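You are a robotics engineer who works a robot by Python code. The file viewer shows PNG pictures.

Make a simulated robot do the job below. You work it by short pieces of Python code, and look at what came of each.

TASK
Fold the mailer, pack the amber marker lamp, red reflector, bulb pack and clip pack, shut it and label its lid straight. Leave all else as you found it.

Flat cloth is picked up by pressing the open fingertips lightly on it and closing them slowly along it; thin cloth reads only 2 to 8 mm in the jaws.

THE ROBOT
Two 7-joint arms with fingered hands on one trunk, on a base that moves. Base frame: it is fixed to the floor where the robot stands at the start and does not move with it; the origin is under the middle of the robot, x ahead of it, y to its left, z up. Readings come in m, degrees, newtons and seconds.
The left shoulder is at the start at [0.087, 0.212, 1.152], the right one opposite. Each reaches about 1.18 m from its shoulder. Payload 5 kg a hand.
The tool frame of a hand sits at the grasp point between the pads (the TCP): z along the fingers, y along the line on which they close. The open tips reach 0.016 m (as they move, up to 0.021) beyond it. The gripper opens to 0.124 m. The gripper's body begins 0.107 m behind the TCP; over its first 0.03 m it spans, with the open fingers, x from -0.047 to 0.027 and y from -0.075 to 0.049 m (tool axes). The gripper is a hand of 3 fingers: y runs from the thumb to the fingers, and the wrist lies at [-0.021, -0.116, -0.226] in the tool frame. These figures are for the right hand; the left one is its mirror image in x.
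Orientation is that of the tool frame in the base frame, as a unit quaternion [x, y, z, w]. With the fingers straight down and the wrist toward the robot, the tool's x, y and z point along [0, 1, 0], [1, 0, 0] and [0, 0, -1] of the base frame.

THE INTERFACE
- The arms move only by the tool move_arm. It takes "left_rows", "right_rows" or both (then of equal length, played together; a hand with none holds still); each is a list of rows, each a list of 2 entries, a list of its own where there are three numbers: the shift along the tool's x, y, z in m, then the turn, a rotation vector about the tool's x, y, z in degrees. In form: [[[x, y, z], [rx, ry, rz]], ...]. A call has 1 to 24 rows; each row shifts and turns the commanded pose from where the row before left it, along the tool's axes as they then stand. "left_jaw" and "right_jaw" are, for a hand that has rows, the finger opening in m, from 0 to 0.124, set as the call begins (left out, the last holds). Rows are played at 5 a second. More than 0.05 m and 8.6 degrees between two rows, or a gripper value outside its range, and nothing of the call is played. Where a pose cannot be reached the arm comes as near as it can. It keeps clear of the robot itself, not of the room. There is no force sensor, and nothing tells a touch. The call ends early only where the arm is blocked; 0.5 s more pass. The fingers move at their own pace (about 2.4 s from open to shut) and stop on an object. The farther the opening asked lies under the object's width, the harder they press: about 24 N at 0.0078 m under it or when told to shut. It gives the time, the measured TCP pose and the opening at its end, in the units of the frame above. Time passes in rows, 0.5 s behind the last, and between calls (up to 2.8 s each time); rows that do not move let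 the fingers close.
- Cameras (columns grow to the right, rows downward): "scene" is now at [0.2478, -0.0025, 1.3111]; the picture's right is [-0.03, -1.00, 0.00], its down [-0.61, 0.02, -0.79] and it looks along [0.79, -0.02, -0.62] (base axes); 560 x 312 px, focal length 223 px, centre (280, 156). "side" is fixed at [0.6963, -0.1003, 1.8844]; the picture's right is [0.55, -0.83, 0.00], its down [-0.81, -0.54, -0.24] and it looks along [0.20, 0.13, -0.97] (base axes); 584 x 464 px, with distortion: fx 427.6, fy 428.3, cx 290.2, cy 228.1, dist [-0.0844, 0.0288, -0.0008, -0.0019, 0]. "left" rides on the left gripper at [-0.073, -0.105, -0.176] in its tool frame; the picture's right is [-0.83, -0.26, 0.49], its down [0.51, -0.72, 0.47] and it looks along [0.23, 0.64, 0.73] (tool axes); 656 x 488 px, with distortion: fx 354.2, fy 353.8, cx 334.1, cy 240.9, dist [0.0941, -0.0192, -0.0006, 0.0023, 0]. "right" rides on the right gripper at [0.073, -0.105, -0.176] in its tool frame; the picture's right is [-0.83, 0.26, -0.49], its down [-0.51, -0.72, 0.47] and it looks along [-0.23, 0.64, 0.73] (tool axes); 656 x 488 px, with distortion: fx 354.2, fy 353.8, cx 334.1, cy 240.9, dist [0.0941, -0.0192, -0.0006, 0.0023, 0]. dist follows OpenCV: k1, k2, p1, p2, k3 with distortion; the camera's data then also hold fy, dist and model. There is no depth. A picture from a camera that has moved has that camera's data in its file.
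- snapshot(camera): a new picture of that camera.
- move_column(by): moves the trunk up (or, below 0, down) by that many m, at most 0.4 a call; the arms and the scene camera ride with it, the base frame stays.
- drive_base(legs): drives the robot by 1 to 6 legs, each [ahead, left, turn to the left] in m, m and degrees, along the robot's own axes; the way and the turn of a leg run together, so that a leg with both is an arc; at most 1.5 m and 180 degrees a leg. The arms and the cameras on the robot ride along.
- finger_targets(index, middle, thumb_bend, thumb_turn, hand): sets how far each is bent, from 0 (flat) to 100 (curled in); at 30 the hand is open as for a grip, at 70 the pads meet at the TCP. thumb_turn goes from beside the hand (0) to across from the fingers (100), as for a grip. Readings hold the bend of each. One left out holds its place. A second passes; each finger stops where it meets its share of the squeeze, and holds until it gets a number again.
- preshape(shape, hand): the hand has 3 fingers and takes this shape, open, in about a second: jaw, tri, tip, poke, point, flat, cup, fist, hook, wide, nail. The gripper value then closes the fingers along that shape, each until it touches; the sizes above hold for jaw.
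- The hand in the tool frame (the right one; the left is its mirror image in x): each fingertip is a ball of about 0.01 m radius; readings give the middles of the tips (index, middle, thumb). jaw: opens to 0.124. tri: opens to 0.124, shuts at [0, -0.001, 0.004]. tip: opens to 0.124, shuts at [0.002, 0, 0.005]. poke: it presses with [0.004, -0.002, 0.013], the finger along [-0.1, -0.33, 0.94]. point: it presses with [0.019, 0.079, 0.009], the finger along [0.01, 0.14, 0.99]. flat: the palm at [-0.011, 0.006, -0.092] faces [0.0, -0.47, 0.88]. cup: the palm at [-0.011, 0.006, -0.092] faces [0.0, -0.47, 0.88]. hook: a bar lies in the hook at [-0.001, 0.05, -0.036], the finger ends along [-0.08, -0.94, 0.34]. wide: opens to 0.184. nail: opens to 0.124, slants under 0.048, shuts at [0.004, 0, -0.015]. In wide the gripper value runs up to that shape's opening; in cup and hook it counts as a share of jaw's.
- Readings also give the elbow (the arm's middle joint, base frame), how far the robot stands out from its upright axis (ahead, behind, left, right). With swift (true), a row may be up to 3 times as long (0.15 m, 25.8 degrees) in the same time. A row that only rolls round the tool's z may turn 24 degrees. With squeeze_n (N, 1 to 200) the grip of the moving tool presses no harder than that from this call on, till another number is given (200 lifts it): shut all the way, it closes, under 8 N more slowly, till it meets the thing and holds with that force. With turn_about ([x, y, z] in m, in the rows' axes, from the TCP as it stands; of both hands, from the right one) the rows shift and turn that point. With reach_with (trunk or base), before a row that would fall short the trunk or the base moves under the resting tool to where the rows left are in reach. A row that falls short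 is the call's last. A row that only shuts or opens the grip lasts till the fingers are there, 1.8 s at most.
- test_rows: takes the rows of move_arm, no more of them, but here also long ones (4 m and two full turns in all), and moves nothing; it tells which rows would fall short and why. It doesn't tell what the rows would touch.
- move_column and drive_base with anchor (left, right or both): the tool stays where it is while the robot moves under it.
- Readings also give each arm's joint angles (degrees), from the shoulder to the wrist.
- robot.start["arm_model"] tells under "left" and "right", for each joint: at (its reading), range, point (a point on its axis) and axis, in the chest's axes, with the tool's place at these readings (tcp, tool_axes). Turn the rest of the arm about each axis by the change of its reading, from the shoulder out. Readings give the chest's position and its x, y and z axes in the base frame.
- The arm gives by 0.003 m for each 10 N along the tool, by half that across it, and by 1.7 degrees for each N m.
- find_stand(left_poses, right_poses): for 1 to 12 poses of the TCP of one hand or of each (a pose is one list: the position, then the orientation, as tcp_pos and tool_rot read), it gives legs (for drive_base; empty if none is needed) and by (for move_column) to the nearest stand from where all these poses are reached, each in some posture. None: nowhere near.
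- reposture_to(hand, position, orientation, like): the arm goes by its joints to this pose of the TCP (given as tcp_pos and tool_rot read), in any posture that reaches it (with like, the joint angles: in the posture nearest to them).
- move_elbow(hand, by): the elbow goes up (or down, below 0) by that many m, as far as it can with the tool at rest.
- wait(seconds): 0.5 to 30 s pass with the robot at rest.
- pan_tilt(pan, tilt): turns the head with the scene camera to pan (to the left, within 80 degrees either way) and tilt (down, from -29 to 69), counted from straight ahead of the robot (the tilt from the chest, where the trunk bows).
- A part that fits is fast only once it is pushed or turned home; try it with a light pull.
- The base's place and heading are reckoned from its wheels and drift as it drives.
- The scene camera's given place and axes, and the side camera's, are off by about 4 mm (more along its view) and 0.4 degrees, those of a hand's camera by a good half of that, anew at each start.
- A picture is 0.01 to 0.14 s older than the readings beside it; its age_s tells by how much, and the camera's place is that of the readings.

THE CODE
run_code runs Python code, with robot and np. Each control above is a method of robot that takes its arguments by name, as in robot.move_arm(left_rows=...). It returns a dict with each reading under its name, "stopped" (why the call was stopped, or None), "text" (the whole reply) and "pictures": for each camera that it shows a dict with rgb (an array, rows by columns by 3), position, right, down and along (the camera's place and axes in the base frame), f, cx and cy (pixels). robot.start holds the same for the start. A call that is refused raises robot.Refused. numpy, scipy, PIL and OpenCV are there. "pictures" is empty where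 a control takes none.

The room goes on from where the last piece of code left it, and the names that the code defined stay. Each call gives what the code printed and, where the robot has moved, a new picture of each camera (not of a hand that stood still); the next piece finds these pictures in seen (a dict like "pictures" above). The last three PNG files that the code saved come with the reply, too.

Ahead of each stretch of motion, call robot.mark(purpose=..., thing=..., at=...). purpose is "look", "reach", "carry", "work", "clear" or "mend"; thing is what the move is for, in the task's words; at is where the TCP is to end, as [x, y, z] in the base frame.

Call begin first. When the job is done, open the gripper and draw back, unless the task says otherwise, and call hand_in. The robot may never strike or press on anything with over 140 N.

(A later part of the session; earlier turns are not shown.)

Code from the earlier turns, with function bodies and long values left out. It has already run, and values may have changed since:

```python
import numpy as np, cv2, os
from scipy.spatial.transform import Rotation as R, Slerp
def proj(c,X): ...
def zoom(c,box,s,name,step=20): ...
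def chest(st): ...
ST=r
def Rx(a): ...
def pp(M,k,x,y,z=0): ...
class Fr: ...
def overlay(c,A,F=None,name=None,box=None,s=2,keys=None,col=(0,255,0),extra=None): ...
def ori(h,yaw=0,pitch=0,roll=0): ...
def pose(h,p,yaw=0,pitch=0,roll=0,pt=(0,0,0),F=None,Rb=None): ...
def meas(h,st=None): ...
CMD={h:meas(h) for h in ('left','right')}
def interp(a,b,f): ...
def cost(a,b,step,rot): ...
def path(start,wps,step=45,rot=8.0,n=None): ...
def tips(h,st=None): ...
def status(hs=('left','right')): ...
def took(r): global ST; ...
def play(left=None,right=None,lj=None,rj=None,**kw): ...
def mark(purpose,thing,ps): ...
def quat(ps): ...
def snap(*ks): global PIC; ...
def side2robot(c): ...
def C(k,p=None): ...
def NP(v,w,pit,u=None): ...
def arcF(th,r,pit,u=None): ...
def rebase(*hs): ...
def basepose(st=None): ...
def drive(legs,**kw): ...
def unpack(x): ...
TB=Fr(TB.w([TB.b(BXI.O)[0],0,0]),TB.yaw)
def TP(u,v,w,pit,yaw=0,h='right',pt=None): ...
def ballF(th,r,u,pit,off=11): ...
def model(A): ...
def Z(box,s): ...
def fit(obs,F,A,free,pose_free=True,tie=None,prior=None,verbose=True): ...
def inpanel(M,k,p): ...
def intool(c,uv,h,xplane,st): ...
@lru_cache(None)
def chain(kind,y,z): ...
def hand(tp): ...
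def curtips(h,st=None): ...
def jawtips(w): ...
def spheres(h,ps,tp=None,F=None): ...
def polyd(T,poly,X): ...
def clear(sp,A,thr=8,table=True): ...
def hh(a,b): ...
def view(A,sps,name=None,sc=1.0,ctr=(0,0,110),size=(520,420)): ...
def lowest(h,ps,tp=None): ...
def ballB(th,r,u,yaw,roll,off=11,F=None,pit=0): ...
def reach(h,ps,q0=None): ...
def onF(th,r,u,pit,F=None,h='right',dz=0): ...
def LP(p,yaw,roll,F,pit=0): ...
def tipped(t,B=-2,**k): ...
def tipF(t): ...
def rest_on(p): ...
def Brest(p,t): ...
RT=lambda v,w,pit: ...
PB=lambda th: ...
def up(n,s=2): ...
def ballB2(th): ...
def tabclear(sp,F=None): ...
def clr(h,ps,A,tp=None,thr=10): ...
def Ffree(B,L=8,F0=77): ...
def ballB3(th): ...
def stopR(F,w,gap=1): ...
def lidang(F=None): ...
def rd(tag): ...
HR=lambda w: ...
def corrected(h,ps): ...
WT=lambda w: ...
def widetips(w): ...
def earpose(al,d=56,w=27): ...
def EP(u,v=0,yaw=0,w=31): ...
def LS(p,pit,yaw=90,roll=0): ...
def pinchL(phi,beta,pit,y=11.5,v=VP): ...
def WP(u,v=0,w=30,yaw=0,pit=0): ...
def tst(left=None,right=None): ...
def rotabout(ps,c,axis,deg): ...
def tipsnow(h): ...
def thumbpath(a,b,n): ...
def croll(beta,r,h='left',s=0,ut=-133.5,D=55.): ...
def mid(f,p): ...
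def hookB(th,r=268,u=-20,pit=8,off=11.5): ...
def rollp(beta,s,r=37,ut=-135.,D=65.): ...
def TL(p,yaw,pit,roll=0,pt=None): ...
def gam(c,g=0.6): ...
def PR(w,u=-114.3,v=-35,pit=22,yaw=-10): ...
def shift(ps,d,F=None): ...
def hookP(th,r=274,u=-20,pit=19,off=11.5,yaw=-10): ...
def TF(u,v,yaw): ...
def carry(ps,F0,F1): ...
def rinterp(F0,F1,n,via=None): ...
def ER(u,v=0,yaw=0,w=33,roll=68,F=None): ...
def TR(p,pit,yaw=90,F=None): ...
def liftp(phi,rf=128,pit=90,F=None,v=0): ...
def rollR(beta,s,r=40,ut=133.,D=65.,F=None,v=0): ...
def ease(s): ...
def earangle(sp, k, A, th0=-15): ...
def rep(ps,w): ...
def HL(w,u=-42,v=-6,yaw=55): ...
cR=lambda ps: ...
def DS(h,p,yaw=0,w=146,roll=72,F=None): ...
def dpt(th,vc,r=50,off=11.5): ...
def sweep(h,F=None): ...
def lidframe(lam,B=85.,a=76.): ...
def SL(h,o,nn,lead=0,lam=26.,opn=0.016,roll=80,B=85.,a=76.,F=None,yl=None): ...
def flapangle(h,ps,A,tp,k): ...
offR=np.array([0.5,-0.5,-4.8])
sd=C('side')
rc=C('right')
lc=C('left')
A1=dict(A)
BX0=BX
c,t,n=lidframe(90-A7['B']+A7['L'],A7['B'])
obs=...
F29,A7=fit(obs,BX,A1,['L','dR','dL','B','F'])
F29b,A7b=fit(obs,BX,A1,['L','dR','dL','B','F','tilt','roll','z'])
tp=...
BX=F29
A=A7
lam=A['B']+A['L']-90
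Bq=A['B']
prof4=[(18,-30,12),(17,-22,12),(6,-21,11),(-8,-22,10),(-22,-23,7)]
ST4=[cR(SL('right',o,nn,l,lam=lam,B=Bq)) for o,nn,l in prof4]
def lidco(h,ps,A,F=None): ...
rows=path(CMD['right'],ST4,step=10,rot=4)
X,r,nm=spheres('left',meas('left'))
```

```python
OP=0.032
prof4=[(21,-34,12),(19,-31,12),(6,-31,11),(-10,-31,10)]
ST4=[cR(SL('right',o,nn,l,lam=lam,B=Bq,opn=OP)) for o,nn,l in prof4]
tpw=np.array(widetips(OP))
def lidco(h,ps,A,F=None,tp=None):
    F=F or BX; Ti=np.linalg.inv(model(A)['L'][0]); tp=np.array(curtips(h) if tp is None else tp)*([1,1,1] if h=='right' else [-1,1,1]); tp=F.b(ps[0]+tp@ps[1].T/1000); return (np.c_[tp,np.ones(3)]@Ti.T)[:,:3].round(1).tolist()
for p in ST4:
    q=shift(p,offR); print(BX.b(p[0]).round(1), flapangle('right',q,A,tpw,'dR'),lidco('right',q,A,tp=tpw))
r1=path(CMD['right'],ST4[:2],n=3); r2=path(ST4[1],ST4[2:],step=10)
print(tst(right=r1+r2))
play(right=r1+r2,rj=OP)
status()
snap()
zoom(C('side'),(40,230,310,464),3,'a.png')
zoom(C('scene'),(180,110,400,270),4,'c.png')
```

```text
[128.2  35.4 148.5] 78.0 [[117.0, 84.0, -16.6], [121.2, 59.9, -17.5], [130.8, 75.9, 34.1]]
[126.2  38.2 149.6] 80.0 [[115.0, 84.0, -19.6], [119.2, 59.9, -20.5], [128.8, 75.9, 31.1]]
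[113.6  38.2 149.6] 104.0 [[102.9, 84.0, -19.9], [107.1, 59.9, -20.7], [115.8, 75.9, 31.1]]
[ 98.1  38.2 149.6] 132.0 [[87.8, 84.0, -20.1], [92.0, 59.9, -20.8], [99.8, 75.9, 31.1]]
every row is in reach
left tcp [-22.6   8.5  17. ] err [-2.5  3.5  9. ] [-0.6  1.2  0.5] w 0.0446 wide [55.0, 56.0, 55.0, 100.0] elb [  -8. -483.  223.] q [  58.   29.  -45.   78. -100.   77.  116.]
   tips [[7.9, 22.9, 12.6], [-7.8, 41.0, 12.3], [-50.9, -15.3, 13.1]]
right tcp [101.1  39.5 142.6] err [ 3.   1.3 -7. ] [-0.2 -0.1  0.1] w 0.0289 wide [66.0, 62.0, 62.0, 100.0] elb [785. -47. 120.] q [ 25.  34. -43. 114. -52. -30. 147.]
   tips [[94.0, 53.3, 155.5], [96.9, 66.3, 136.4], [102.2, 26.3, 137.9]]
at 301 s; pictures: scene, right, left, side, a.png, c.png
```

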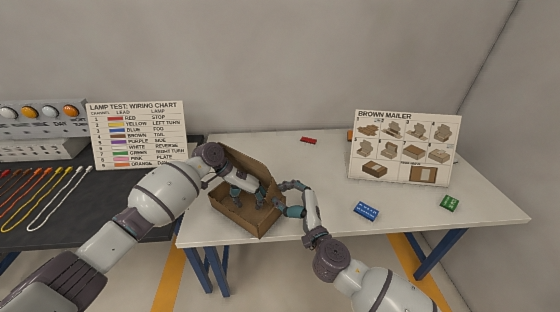

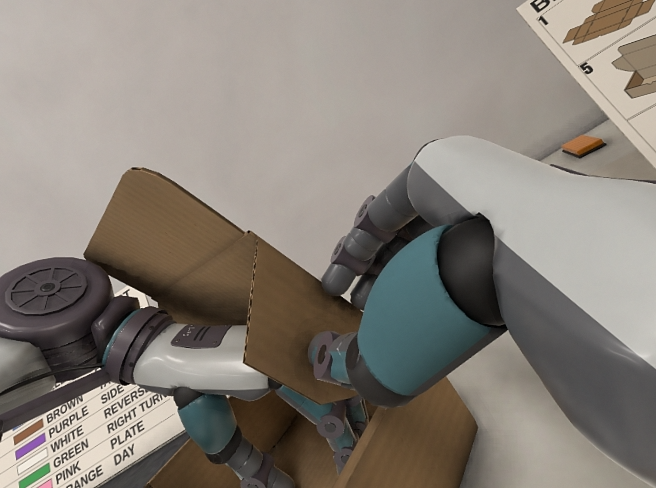

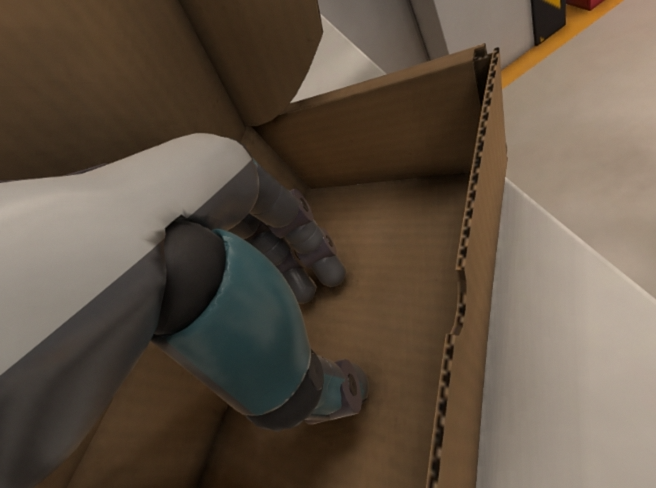

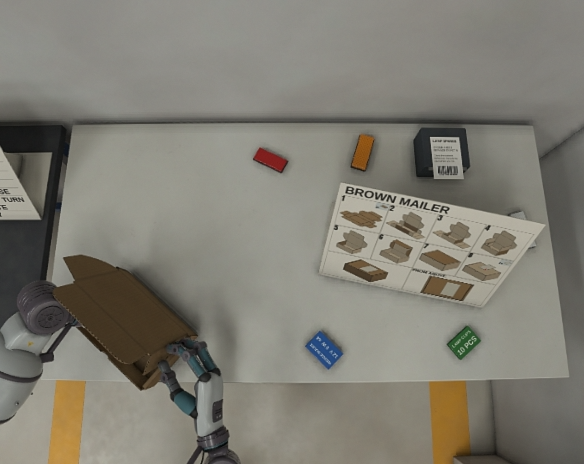

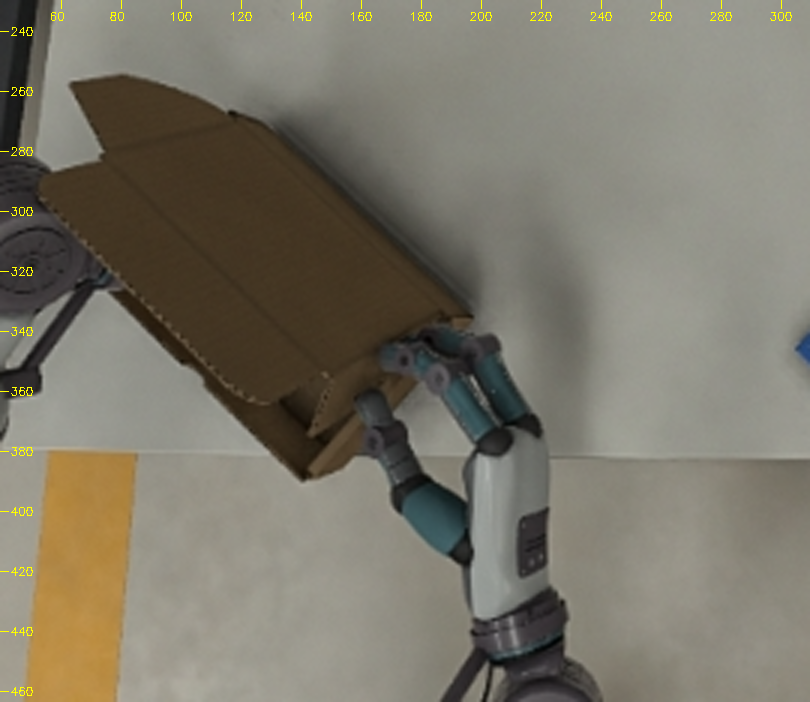

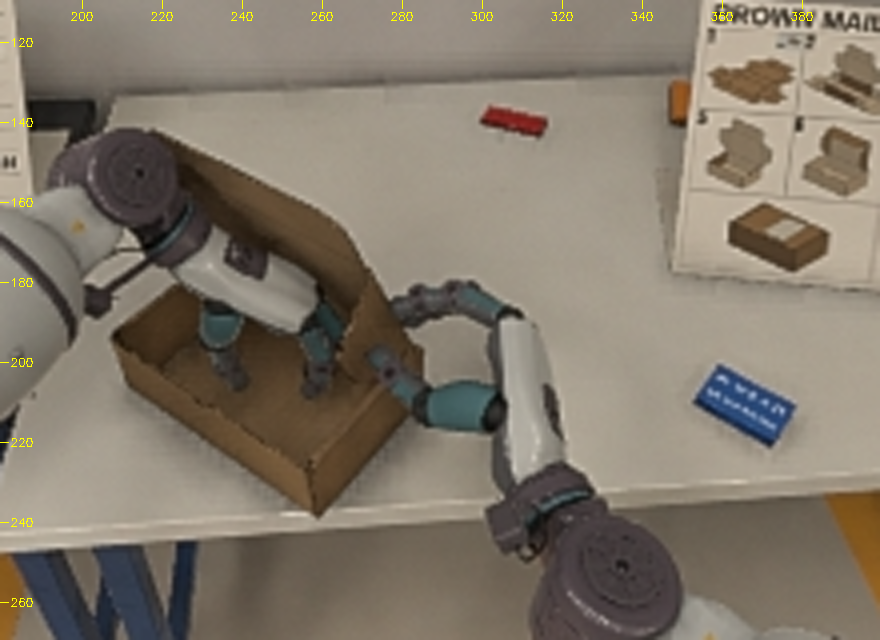

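```python
sd=C('side'); rc=C('right'); lc=C('left'); sc=C('scene')
obs=[(sd,(141,389),'F',(-117.5,76)),(sd,(63.5,257.5),'dL',(119,66.7)),(sd,(143,374.5),'dR',(-119,66.7)),(sd,(73.5,281.5),'L',(-110.3,148.8)),(sd,(148,354),'L',(110.3,148.8)),
(rc,(249,232),'L',(110.3,148.8)),(rc,(245,364),'dR',(-119,66.7)),(lc,(305,188),'base',(112,76)),(rc,(478,427),'base',(121,77)),(sd,(116.5,266.5),'oL',(77,76)),(lc,(249,127),'B',(110,76.5)),(lc,(496,49),'F',(-117.5,76)),(sc,(259,238.5),'base',(121,-77))]
F30,A8=fit(obs,BX,A,['L','dR','dL','B','F'])
F30b,A8b=fit(obs,BX,A,['L','dR','dL','B','F','tilt','roll','z'])
for F_,A_ in ((F30,A8),(F30b,A8b)):
    print(TB.b(F_.O),F_.yaw-TB.yaw,'lam',A_['B']+A_['L']-90,'tips in lid frame',lidco('right',meas('right'),A_,F_))
    X,r,nm=spheres('left',meas('left'),F=F_)
    for k in ('L','T','dL','B','F','iL'):
        T,poly=model(A_)[k]; d=polyd(T,poly,X)-r; print(k,d.min().round(1),nm[d.argmin()],end='; ')
    print()
overlay(rc,A8,F=F30,name='b.png',s=2,box=(60,140,500,488),keys=['F','B','L','T','dR','dL','oR'])
overlay(lc,A8,F=F30,name='c.png',s=1,keys=['F','B','L','T','dR','dL','oR','base','iR'])
```

```text
dpose [-22.9   3.1   5.8] {'L': 18.0, 'dR': 85.6, 'dL': -3.3, 'B': 93.6, 'F': 83.9} res [1.4 0.4 0.7 0.2 2.9 0.8 1.  1.3 0.6 0.3 1.  1.2 1.1]
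dpose [-22.5   2.9   5.7] {'L': 19.7, 'dR': 85.0, 'dL': -2.4, 'B': 92.7, 'F': 84.1, 'tilt': 0.2, 'roll': -0.4, 'z': 0.1} res [1.3 0.3 0.6 0.5 2.1 0.7 1.  0.7 0.4 0.5 1.5 0.2 1. ]
[-107.6748  129.9945    0.    ] -39.98751990471334 lam 21.65248566417972 tips in lid frame [[121.4, 87.1, 2.2], [125.6, 64.7, -2.5], [126.8, 80.9, 34.4]]
L -1.5 palm; T -12.9 wrist; dL 9.8 wrist; B 12.8 mid1; F 41.1 th1; iL 55.1 th1; 
[-107.543   129.5378    0.    ] -40.118261845449666 lam 22.337315964990268 tips in lid frame [[122.1, 86.4, 2.6], [126.2, 64.0, -1.8], [127.5, 80.5, 34.9]]
L -0.8 palm; T -14.4 wrist; dL 10.4 wrist; B 13.7 mid1; F 40.9 th1; iL 55.4 th1;
at 301 s; pictures: b.png, c.png
```

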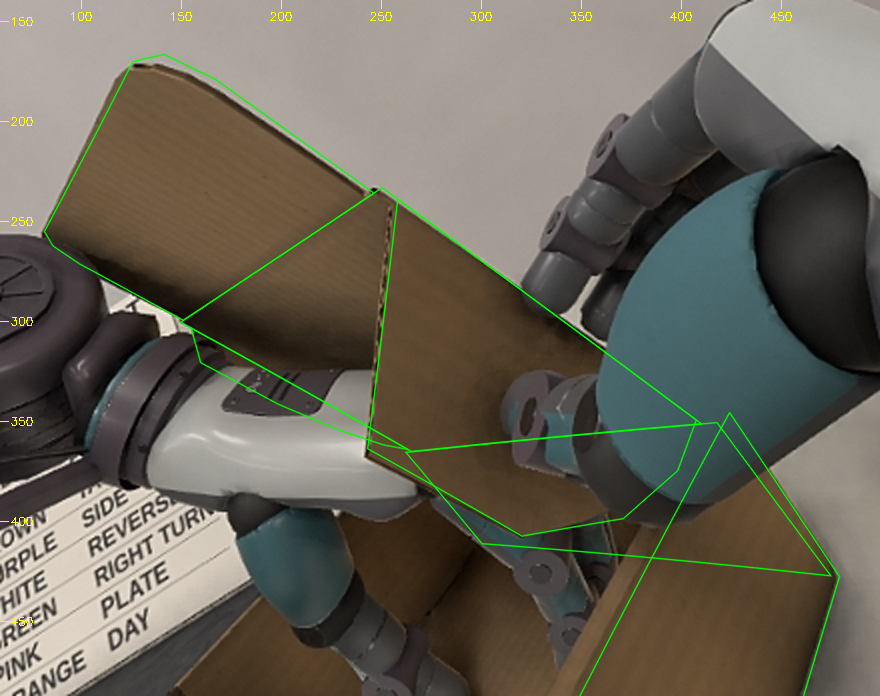

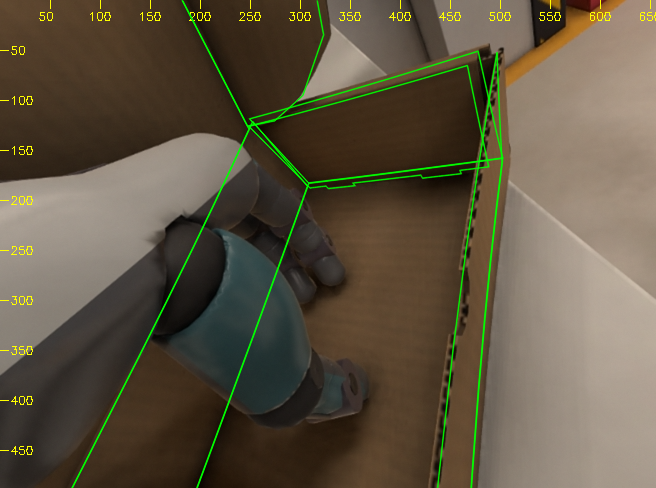

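```python
BX=F30; A=A8
Bq=90.; lam=16.
OP=0.055; tpw=np.array(widetips(OP))
Aq=dict(A); Aq['B']=Bq; Aq['L']=lam
W1=cR(SL('right',30,-42,6,lam=lam,B=Bq,opn=0.030,yl=21)); W2=cR(SL('right',32,-46,7,lam=lam,B=Bq,opn=OP,yl=20))
print(BX.b(CMD['right'][0]).round(1),BX.b(W1[0]).round(1),BX.b(W2[0]).round(1),cost(CMD['right'],W1,45,8))
print(lidco('right',meas('right'),Aq),lidco('right',shift(W1,offR),Aq),lidco('right',shift(W2,offR),Aq,tp=tpw))
mark('mend','right dust flap: free the finger from the crease',W2)
rows=[W1,W1,interp(W1,W2,.5),W2]
print(tst(right=rows))
play(right=rows,rj=OP)
status()
snap()
zoom(C('side'),(40,230,310,464),3,'a.png')
zoom(C('scene'),(180,110,400,270),4,'c.png')
```

```text
[124.   22.6 149.6] [140.1  40.  151.5] [140.1  47.9 154.2] 0.5269968499678596
[[121.4, 87.6, 15.4], [125.6, 65.8, 8.5], [126.8, 78.3, 46.9]] [[134.8, 87.3, -0.8], [138.0, 65.4, -7.7], [140.7, 77.9, 30.5]] [[129.7, 89.2, -27.8], [133.9, 65.2, -30.0], [141.8, 75.9, 46.1]]
every row is in reach
left tcp [ 1.3  5.9 16.7] err [-1.7  4.3  8.7] [-0.1  0.9  0.4] w 0.0436 wide [56.0, 56.0, 56.0, 100.0] elb [ -33. -484.  216.] q [ 58.  29. -45.  78. -99.  77. 116.]
   tips [[32.7, 16.7, 12.0], [19.5, 36.7, 12.3], [-24.0, -12.7, 12.3]]
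right tcp [140.8  49.  151.3] err [ 0.7  1.1 -2.9] [ 0.1 -0.2  0.3] w 0.0542 wide [53.0, 52.0, 54.0, 100.0] elb [ 813. -124.  126.] q [ 24.  36. -39. 113. -49. -22. 148.]
   tips [[129.5, 80.6, 169.8], [134.5, 88.3, 149.5], [142.6, 12.8, 137.4]]
at 303 s; pictures: scene, right, side, a.png, c.png
```

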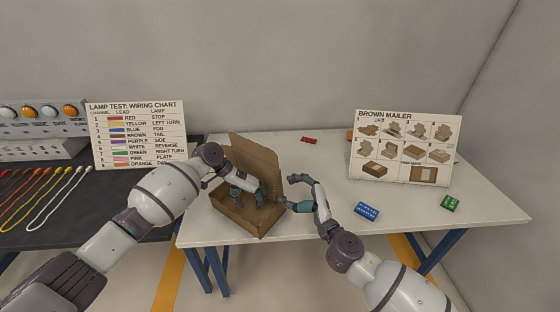

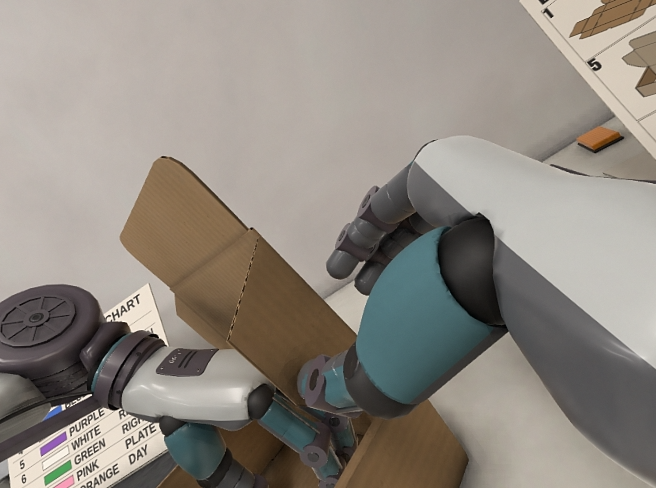

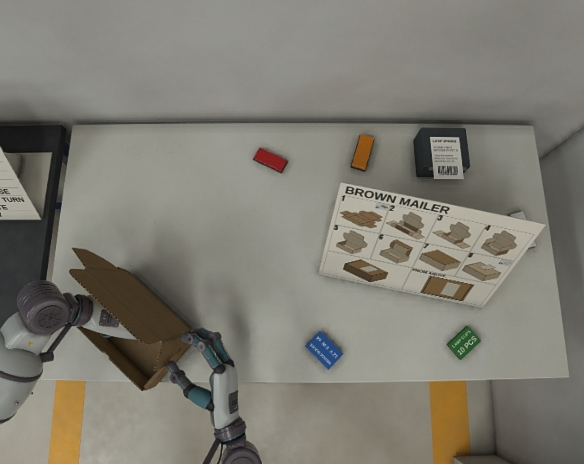

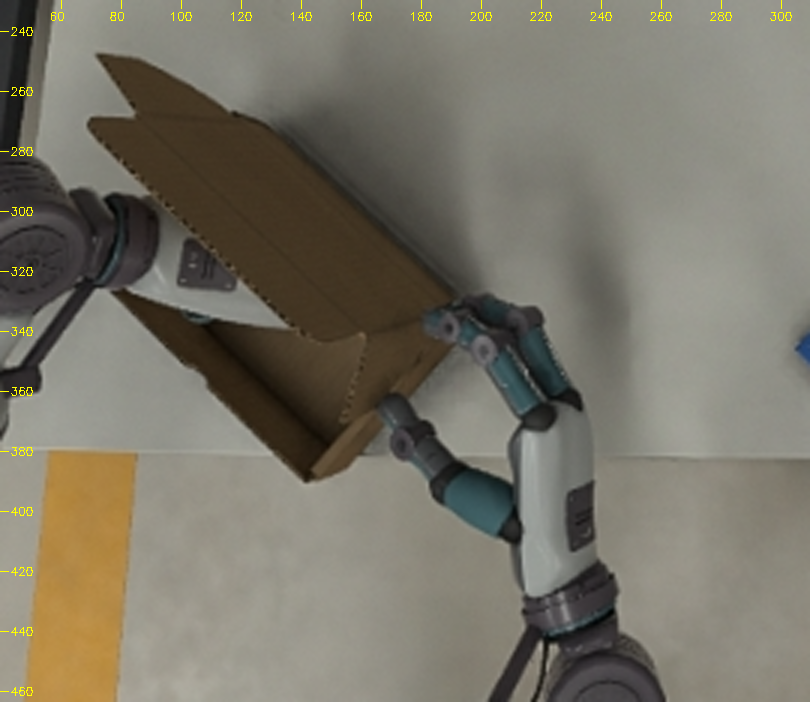

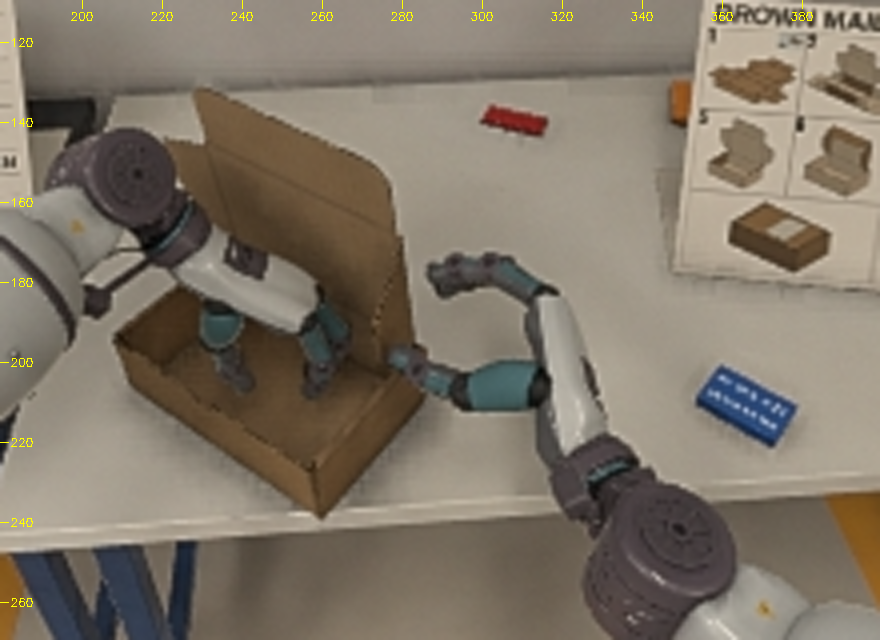

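```python
sd=C('side'); rc=C('right'); sc=C('scene'); snap('left'); lc=C('left')
obs=[(sd,(142.5,390),'F',(-117.5,76)),(sd,(72,248),'dL',(119,66.7)),(sd,(154,370.5),'dR',(-119,66.7)),(sd,(85,269.5),'L',(-110.3,148.8)),(sd,(161,340.5),'L',(110.3,148.8)),
(rc,(250,229),'L',(110.3,148.8)),(rc,(229,338),'dR',(-119,66.7)),(rc,(470,461),'base',(121,77)),(sd,(117,266.5),'oL',(77,76)),(sc,(260,238.5),'base',(121,-77)),(rc,(174,289),'L',(-110.3,148.8))]
F31,A9=fit(obs,BX,A,['L','dR','dL','B'])
print(TB.b(F31.O),F31.yaw-TB.yaw,'lam',A9['B']+A9['L']-90,'tips in lid frame',lidco('right',meas('right'),A9,F31))
overlay(rc,A9,F=F31,name='b.png',s=2,box=(60,140,500,488),keys=['F','B','L','T','dR','dL','oR'])
overlay(lc,A9,F=F31,name='c.png',s=1,keys=['F','B','L','T','dR','dL','oR','base','iR'])
X,r,nm=spheres('left',meas('left'),F=F31)
for th in (100,120,140,160,175):
    A2=dict(A9); A2['dR']=th; T,poly=model(A2)['dR']; print(th,(polyd(T,poly,X)-r).min().round(1))
```

```text
dpose [ 1.6  1.  -0.4] {'L': 4.7, 'dR': 73.7, 'dL': 0.1, 'B': 93.1} res [1.  0.5 0.4 2.2 1.9 1.6 0.3 1.1 1.  1.1 2.2]
[-105.7727  129.7409    0.    ] -40.41496031142459 lam 7.728448913933477 tips in lid frame [[127.3, 92.5, -20.3], [132.3, 71.3, -25.2], [140.8, 69.5, 51.2]]
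100 48.6
120 32.3
140 17.2
160 19.7
175 24.0
at 303 s; pictures: b.png, c.png
```

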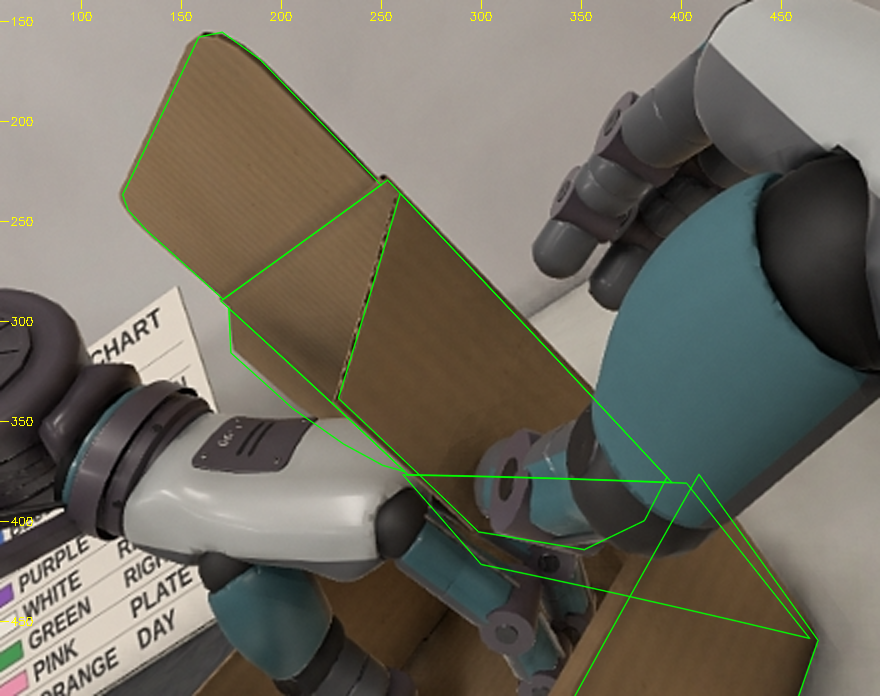

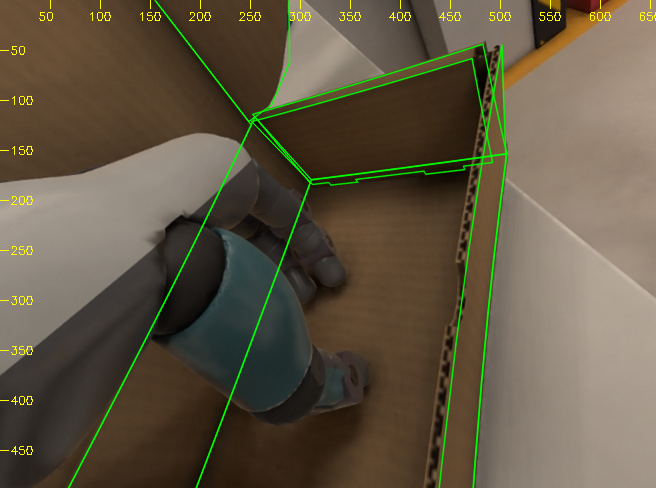

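```python
BX=F31; A=A9; Bq=A['B']; lam=7.7
def SLr(o,nn,l,opn,lam=7.7,yl=None,a=74): return cR(SL('right',o,nn,l,lam=lam,B=Bq,opn=opn,yl=yl,a=a))
offR=np.array([0.7,0.5,-3.8])
S1=[SLr(24,-49,13,OP,yl=16),SLr(10,-47,14,OP,yl=13),SLr(-8,-46,12,OP,yl=10)]
for p in S1:
    q=shift(p,offR); print(BX.b(p[0]).round(1), flapangle('right',q,A,tpw,'dR'),lidco('right',q,A,tp=tpw))
rows=path(CMD['right'],S1,step=12,rot=5); print(len(rows),tst(right=rows))
mark('work','right dust flap of the mailer',S1[-1])
play(right=rows)
status(('right',))
snap()
zoom(C('side'),(40,230,310,464),3,'a.png')
```

```text
[127.9  50.  156.8] 78.0 [[114.0, 92.4, -21.9], [118.1, 68.7, -26.3], [133.8, 73.9, 49.1]]
[113.3  52.4 155.2] 94.0 [[98.7, 88.7, -24.4], [102.8, 64.7, -27.7], [119.8, 73.9, 47.1]]
[ 96.6  54.  153.4] 118.0 [[83.2, 84.9, -26.8], [87.4, 60.9, -28.6], [101.8, 73.9, 46.1]]
5 every row is in reach
right tcp [ 98.1  54.7 148.7] err [ 1.5  0.6 -4.7] [ 0.  -0.4  0.6] w 0.0552 wide [53.0, 52.0, 51.0, 100.0] elb [785. -65. 154.] q [ 35.  38. -48. 110. -32. -23. 146.]
   tips [[83.5, 87.9, 161.2], [88.5, 92.3, 139.9], [103.7, 17.3, 141.9]]
at 304 s; pictures: scene, right, side, a.png
```

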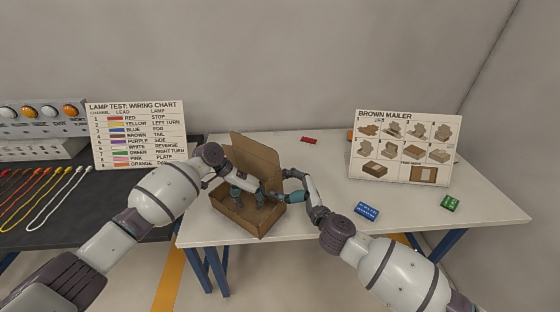

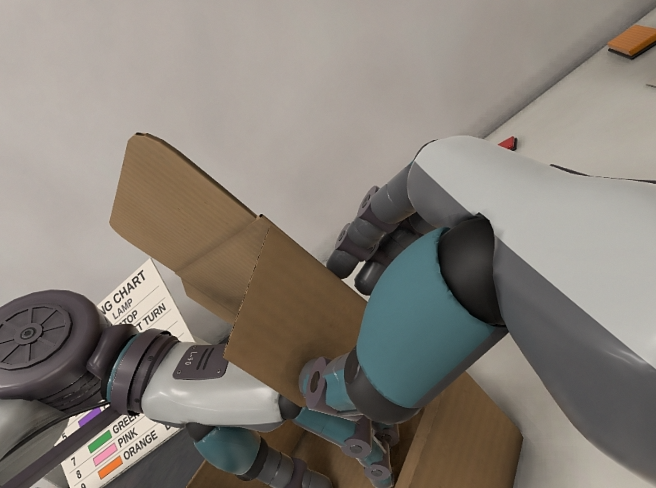

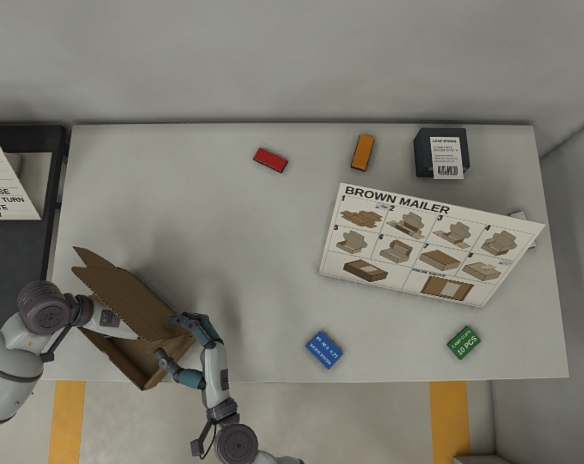

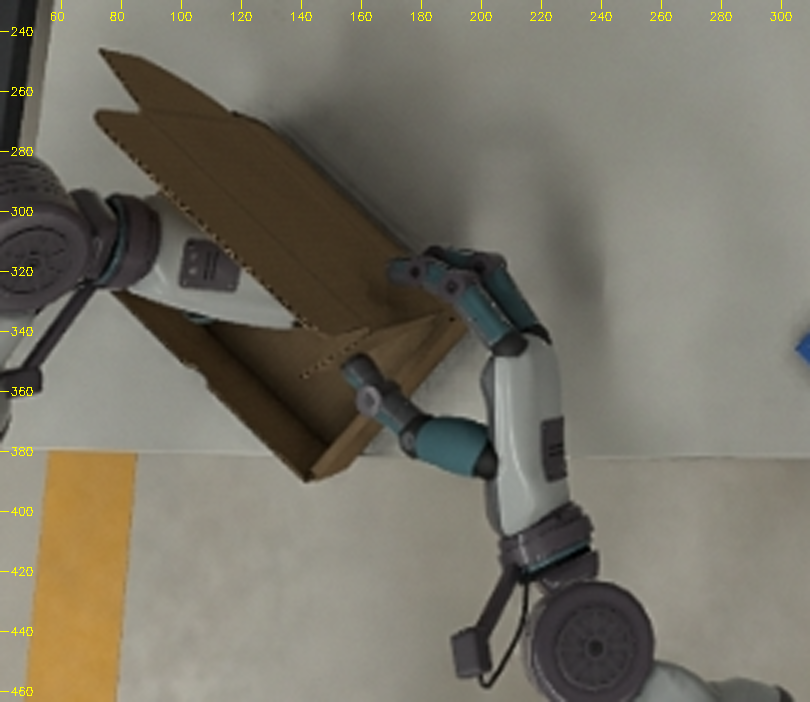

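```python
def TCr(o,nn,l,yl=7.7,lam=7.7,a=74,h='right'):
    s=1 if h=='right' else -1; c,t,n=lidframe(lam,Bq,a)
    Rb=Rx(yl)@R.from_rotvec(np.radians([0,0,s*l])).as_matrix()@ori(h,0,0,80)
    return pose(h,c+np.array([s*(110.3+o),0,0])+nn*n,Rb=Rb)
S2=[cR(TCr(-24,-9,9)),cR(TCr(-34,-7,6)),cR(TCr(-42,-5,3)),cR(TCr(-45,-4,2))]
for p,o_ in zip(S2,(0.045,0.03,0.015,0.006)):
    q=shift(p,offR); t_=np.array(widetips(o_)); print(BX.b(p[0]).round(1), flapangle('right',q,A,t_,'dR'),lidco('right',q,A,tp=t_))
rows=path(CMD['right'],S2,n=6); print(len(rows),tst(right=rows))
play(right=rows,rj=0.006)
status(('right',))
snap()
zoom(C('side'),(40,230,310,464),3,'a.png')
```

```text
[ 85.6  53.6 151.3] 134.0 [[74.9, 81.5, -22.1], [79.1, 57.4, -22.8], [88.1, 73.4, 42.1]]
[ 75.6  55.6 151.6] 152.0 [[67.3, 81.5, -17.2], [71.6, 57.4, -17.7], [75.5, 73.4, 32.7]]
[ 67.6  57.6 151.9] 168.0 [[61.0, 81.5, -12.2], [65.2, 57.4, -12.4], [65.8, 73.4, 23.1]]
[ 64.6  58.6 152. ] 174.0 [[58.5, 81.5, -8.8], [62.7, 57.4, -8.9], [62.3, 73.4, 17.6]]
6 every row is in reach
right tcp [ 66.2  60.2 146.6] err [ 1.6  1.6 -5.4] [-0.1 -0.4  0.3] w 0.0225 wide [68.0, 67.0, 60.0, 100.0] elb [732. -98. 120.] q [ 33.  30. -46. 108. -37. -34. 147.]
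   tips [[59.9, 72.6, 154.2], [64.1, 77.3, 133.0], [64.1, 36.0, 143.0]]
at 306 s; pictures: scene, right, side, a.png
```

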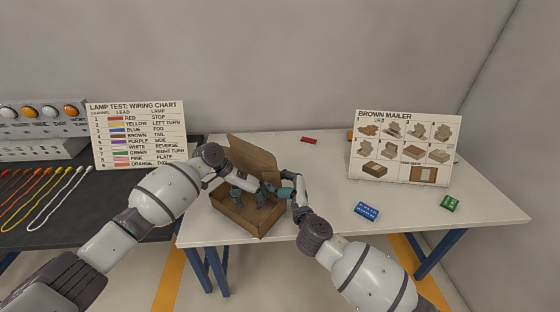

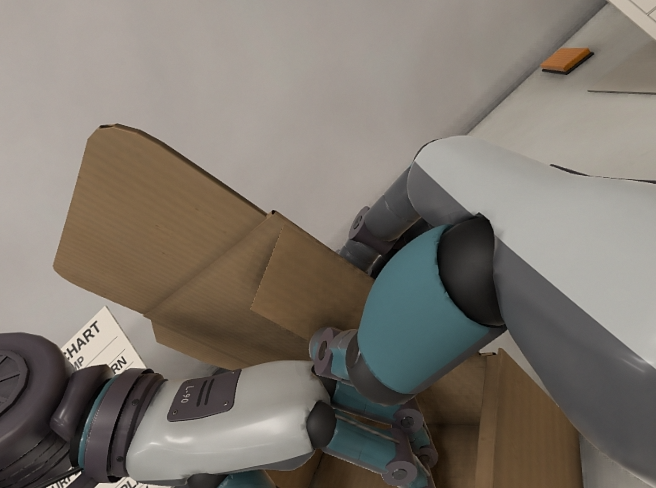

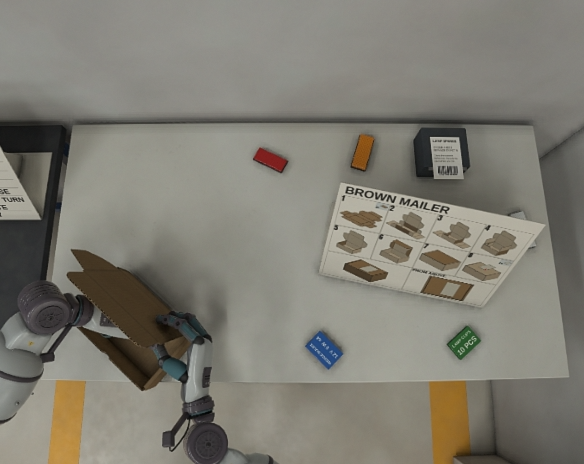

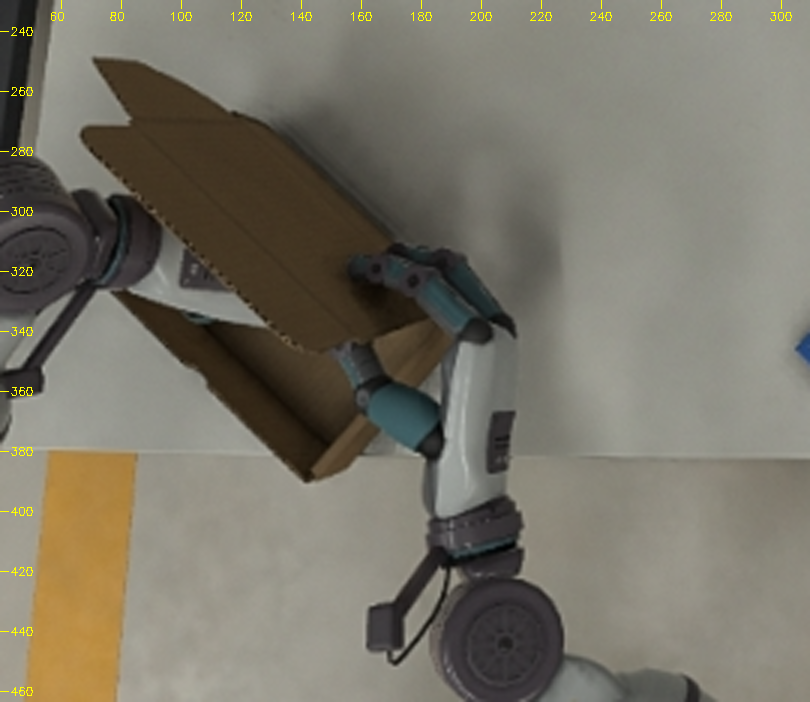

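```python
took(robot.finger_targets(index=71,middle=71,thumb_bend=70,hand='right'))
status(('right',))
if ST['right_width']>0.009:
    took(robot.finger_targets(index=71,middle=71,thumb_bend=70,hand='right'))
    status(('right',))
snap()
zoom(C('right'),(130,150,450,420),3,'a.png')
```

```text
right tcp [ 66.6  60.  146.8] err [ 2.   1.5 -5.2] [ 0.1 -0.2  0.2] w 0.0132 fingers [71.0, 70.0, 70.0, 100.0] elb [ 735. -102.  119.] q [ 33.  30. -46. 108. -37. -34. 147.]
   tips [[60.3, 67.1, 154.9], [64.4, 72.2, 131.8], [61.7, 42.0, 141.2]]
right tcp [ 66.3  60.3 145.9] err [ 1.7  1.7 -6.1] [ 0.1 -0.5  0.1] w 0.0107 fingers [70.0, 70.0, 70.0, 100.0] elb [735. -99. 118.] q [ 33.  30. -46. 108. -37. -34. 147.]
   tips [[59.6, 67.8, 156.2], [64.2, 72.3, 131.5], [63.4, 45.9, 143.3]]
at 309 s; pictures: scene, right, side, a.png
```

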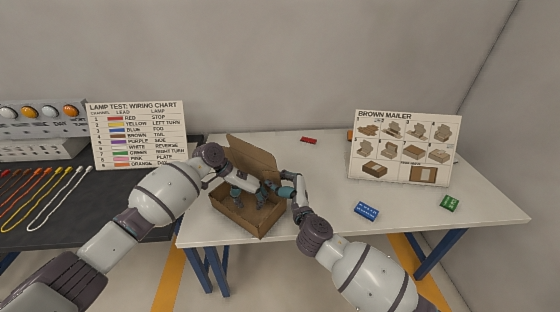

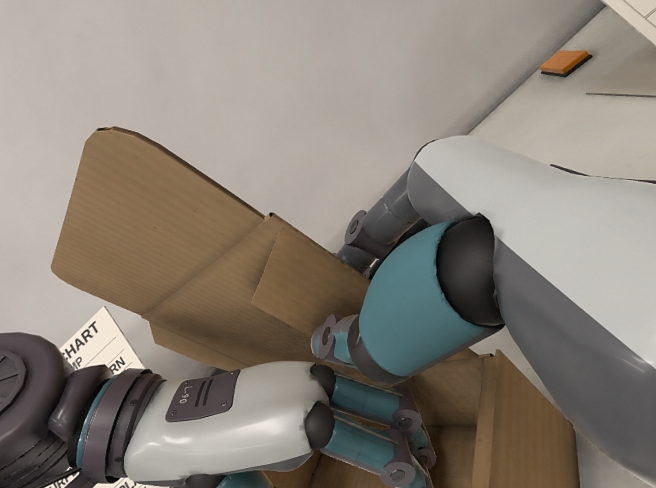

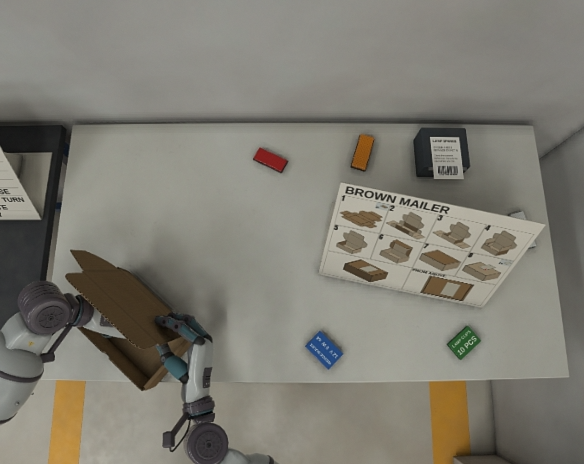

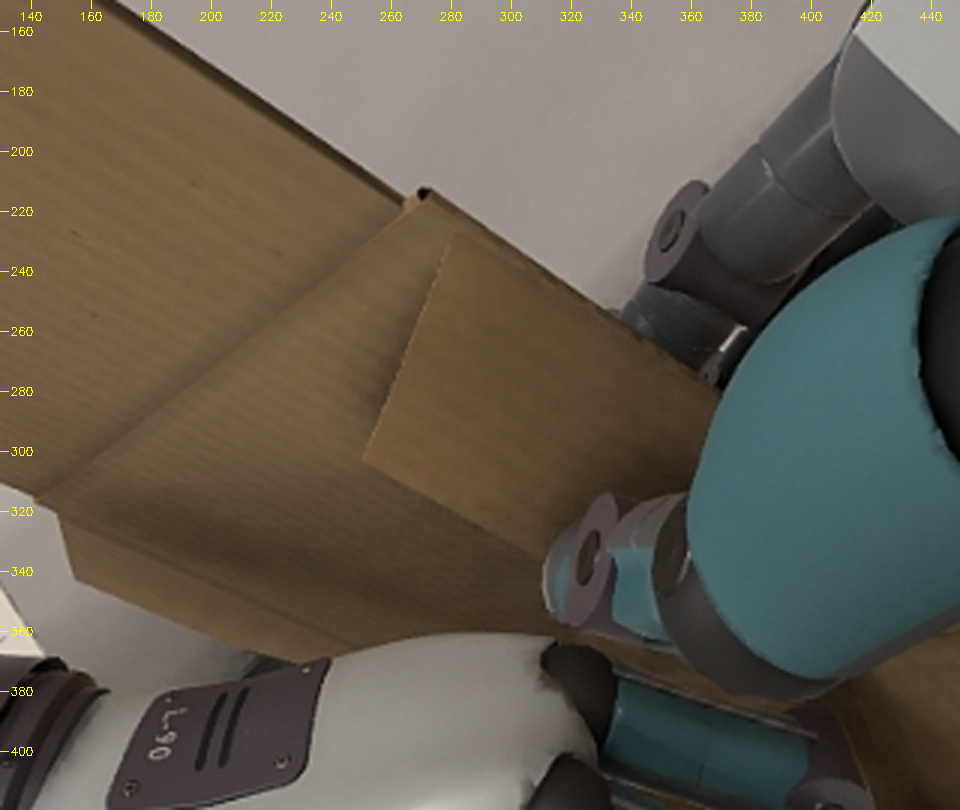

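```python
sd=C('side'); rc=C('right'); sc=C('scene')
obs=[(sd,(142.5,390),'F',(-117.5,76)),(sd,(70.5,250.5),'dL',(119,66.7)),(rc,(271,214),'L',(110.3,148.8)),(rc,(251,303),'dR',(-119,66.7)),(sd,(117,266.5),'oL',(77,76)),(sc,(260,238.5),'base',(121,-77)),(rc,(141,316),'L',(-110.3,148.8)),(rc,(155,343),'dL',(119,66.7))]
A1=dict(A); A1['dR']=170
F32,A10=fit(obs,BX,A1,['L','dR','dL'])
print(TB.b(F32.O),F32.yaw-TB.yaw,'lam',A10['B']+A10['L']-90,'tips in lid frame',lidco('right',meas('right'),A10,F32))
for th in (160,165,170,175,180):
    A2=dict(A10); A2['dR']=th; print(th,proj(rc,F32.w(pp(model(A2),'dR',-119,66.7)))[0].round(1))
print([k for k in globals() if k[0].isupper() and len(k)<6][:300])
```

```text
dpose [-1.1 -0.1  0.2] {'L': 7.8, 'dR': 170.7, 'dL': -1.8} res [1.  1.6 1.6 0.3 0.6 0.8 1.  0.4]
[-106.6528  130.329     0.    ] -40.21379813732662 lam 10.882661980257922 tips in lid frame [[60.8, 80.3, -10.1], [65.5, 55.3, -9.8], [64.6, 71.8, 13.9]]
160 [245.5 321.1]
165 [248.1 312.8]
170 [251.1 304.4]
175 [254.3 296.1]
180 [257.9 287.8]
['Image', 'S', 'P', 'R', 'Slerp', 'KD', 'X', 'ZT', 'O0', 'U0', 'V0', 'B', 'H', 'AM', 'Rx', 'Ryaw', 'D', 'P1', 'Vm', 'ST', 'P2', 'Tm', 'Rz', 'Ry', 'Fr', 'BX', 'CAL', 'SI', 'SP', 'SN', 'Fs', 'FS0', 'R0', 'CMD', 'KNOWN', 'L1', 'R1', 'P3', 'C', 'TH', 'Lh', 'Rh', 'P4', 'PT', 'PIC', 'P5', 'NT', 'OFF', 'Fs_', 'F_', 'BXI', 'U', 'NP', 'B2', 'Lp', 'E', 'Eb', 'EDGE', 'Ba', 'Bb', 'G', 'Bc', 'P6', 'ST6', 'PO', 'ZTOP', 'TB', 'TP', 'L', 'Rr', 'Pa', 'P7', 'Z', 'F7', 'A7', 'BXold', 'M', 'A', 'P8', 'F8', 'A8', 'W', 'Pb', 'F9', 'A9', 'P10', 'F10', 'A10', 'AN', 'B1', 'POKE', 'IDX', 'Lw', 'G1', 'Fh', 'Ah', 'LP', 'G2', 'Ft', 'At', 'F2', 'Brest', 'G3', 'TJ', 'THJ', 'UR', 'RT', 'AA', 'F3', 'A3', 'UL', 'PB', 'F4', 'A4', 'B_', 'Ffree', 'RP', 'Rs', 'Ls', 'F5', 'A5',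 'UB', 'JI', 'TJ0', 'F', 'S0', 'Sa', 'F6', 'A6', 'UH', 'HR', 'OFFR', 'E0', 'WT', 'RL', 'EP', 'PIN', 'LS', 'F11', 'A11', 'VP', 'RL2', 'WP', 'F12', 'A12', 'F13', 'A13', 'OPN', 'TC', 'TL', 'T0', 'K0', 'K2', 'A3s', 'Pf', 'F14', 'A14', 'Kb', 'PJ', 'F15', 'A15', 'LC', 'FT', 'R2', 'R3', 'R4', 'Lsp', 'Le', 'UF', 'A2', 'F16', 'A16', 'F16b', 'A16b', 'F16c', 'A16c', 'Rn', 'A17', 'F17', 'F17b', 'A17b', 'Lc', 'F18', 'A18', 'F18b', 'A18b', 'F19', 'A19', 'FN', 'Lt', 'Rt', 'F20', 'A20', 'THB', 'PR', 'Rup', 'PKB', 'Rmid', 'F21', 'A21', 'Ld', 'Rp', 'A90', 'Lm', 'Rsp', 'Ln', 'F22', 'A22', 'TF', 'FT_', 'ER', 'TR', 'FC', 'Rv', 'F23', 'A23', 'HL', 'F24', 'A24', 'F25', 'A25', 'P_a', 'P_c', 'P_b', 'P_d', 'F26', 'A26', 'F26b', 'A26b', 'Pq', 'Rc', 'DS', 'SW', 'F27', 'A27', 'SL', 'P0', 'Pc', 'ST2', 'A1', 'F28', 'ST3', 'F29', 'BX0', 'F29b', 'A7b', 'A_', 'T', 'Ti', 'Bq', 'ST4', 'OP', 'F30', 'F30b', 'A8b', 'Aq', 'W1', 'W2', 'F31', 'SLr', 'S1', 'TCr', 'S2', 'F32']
at 309 s; pictures: none, as the robot has not moved
```

```python
print(chest(ST)); print(TB.b(chest(ST)[0]))
```

```text
(array([-0.0417, -0.2347,  1.3479]), array([[ 0.8279, -0.5145,  0.2231],
       [ 0.4969,  0.8575,  0.1333],
       [-0.2599,  0.0005,  0.9656]]))
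[ -44.3991 -573.9352  525.2   ]
at 309 s; pictures: none, as the robot has not moved
```

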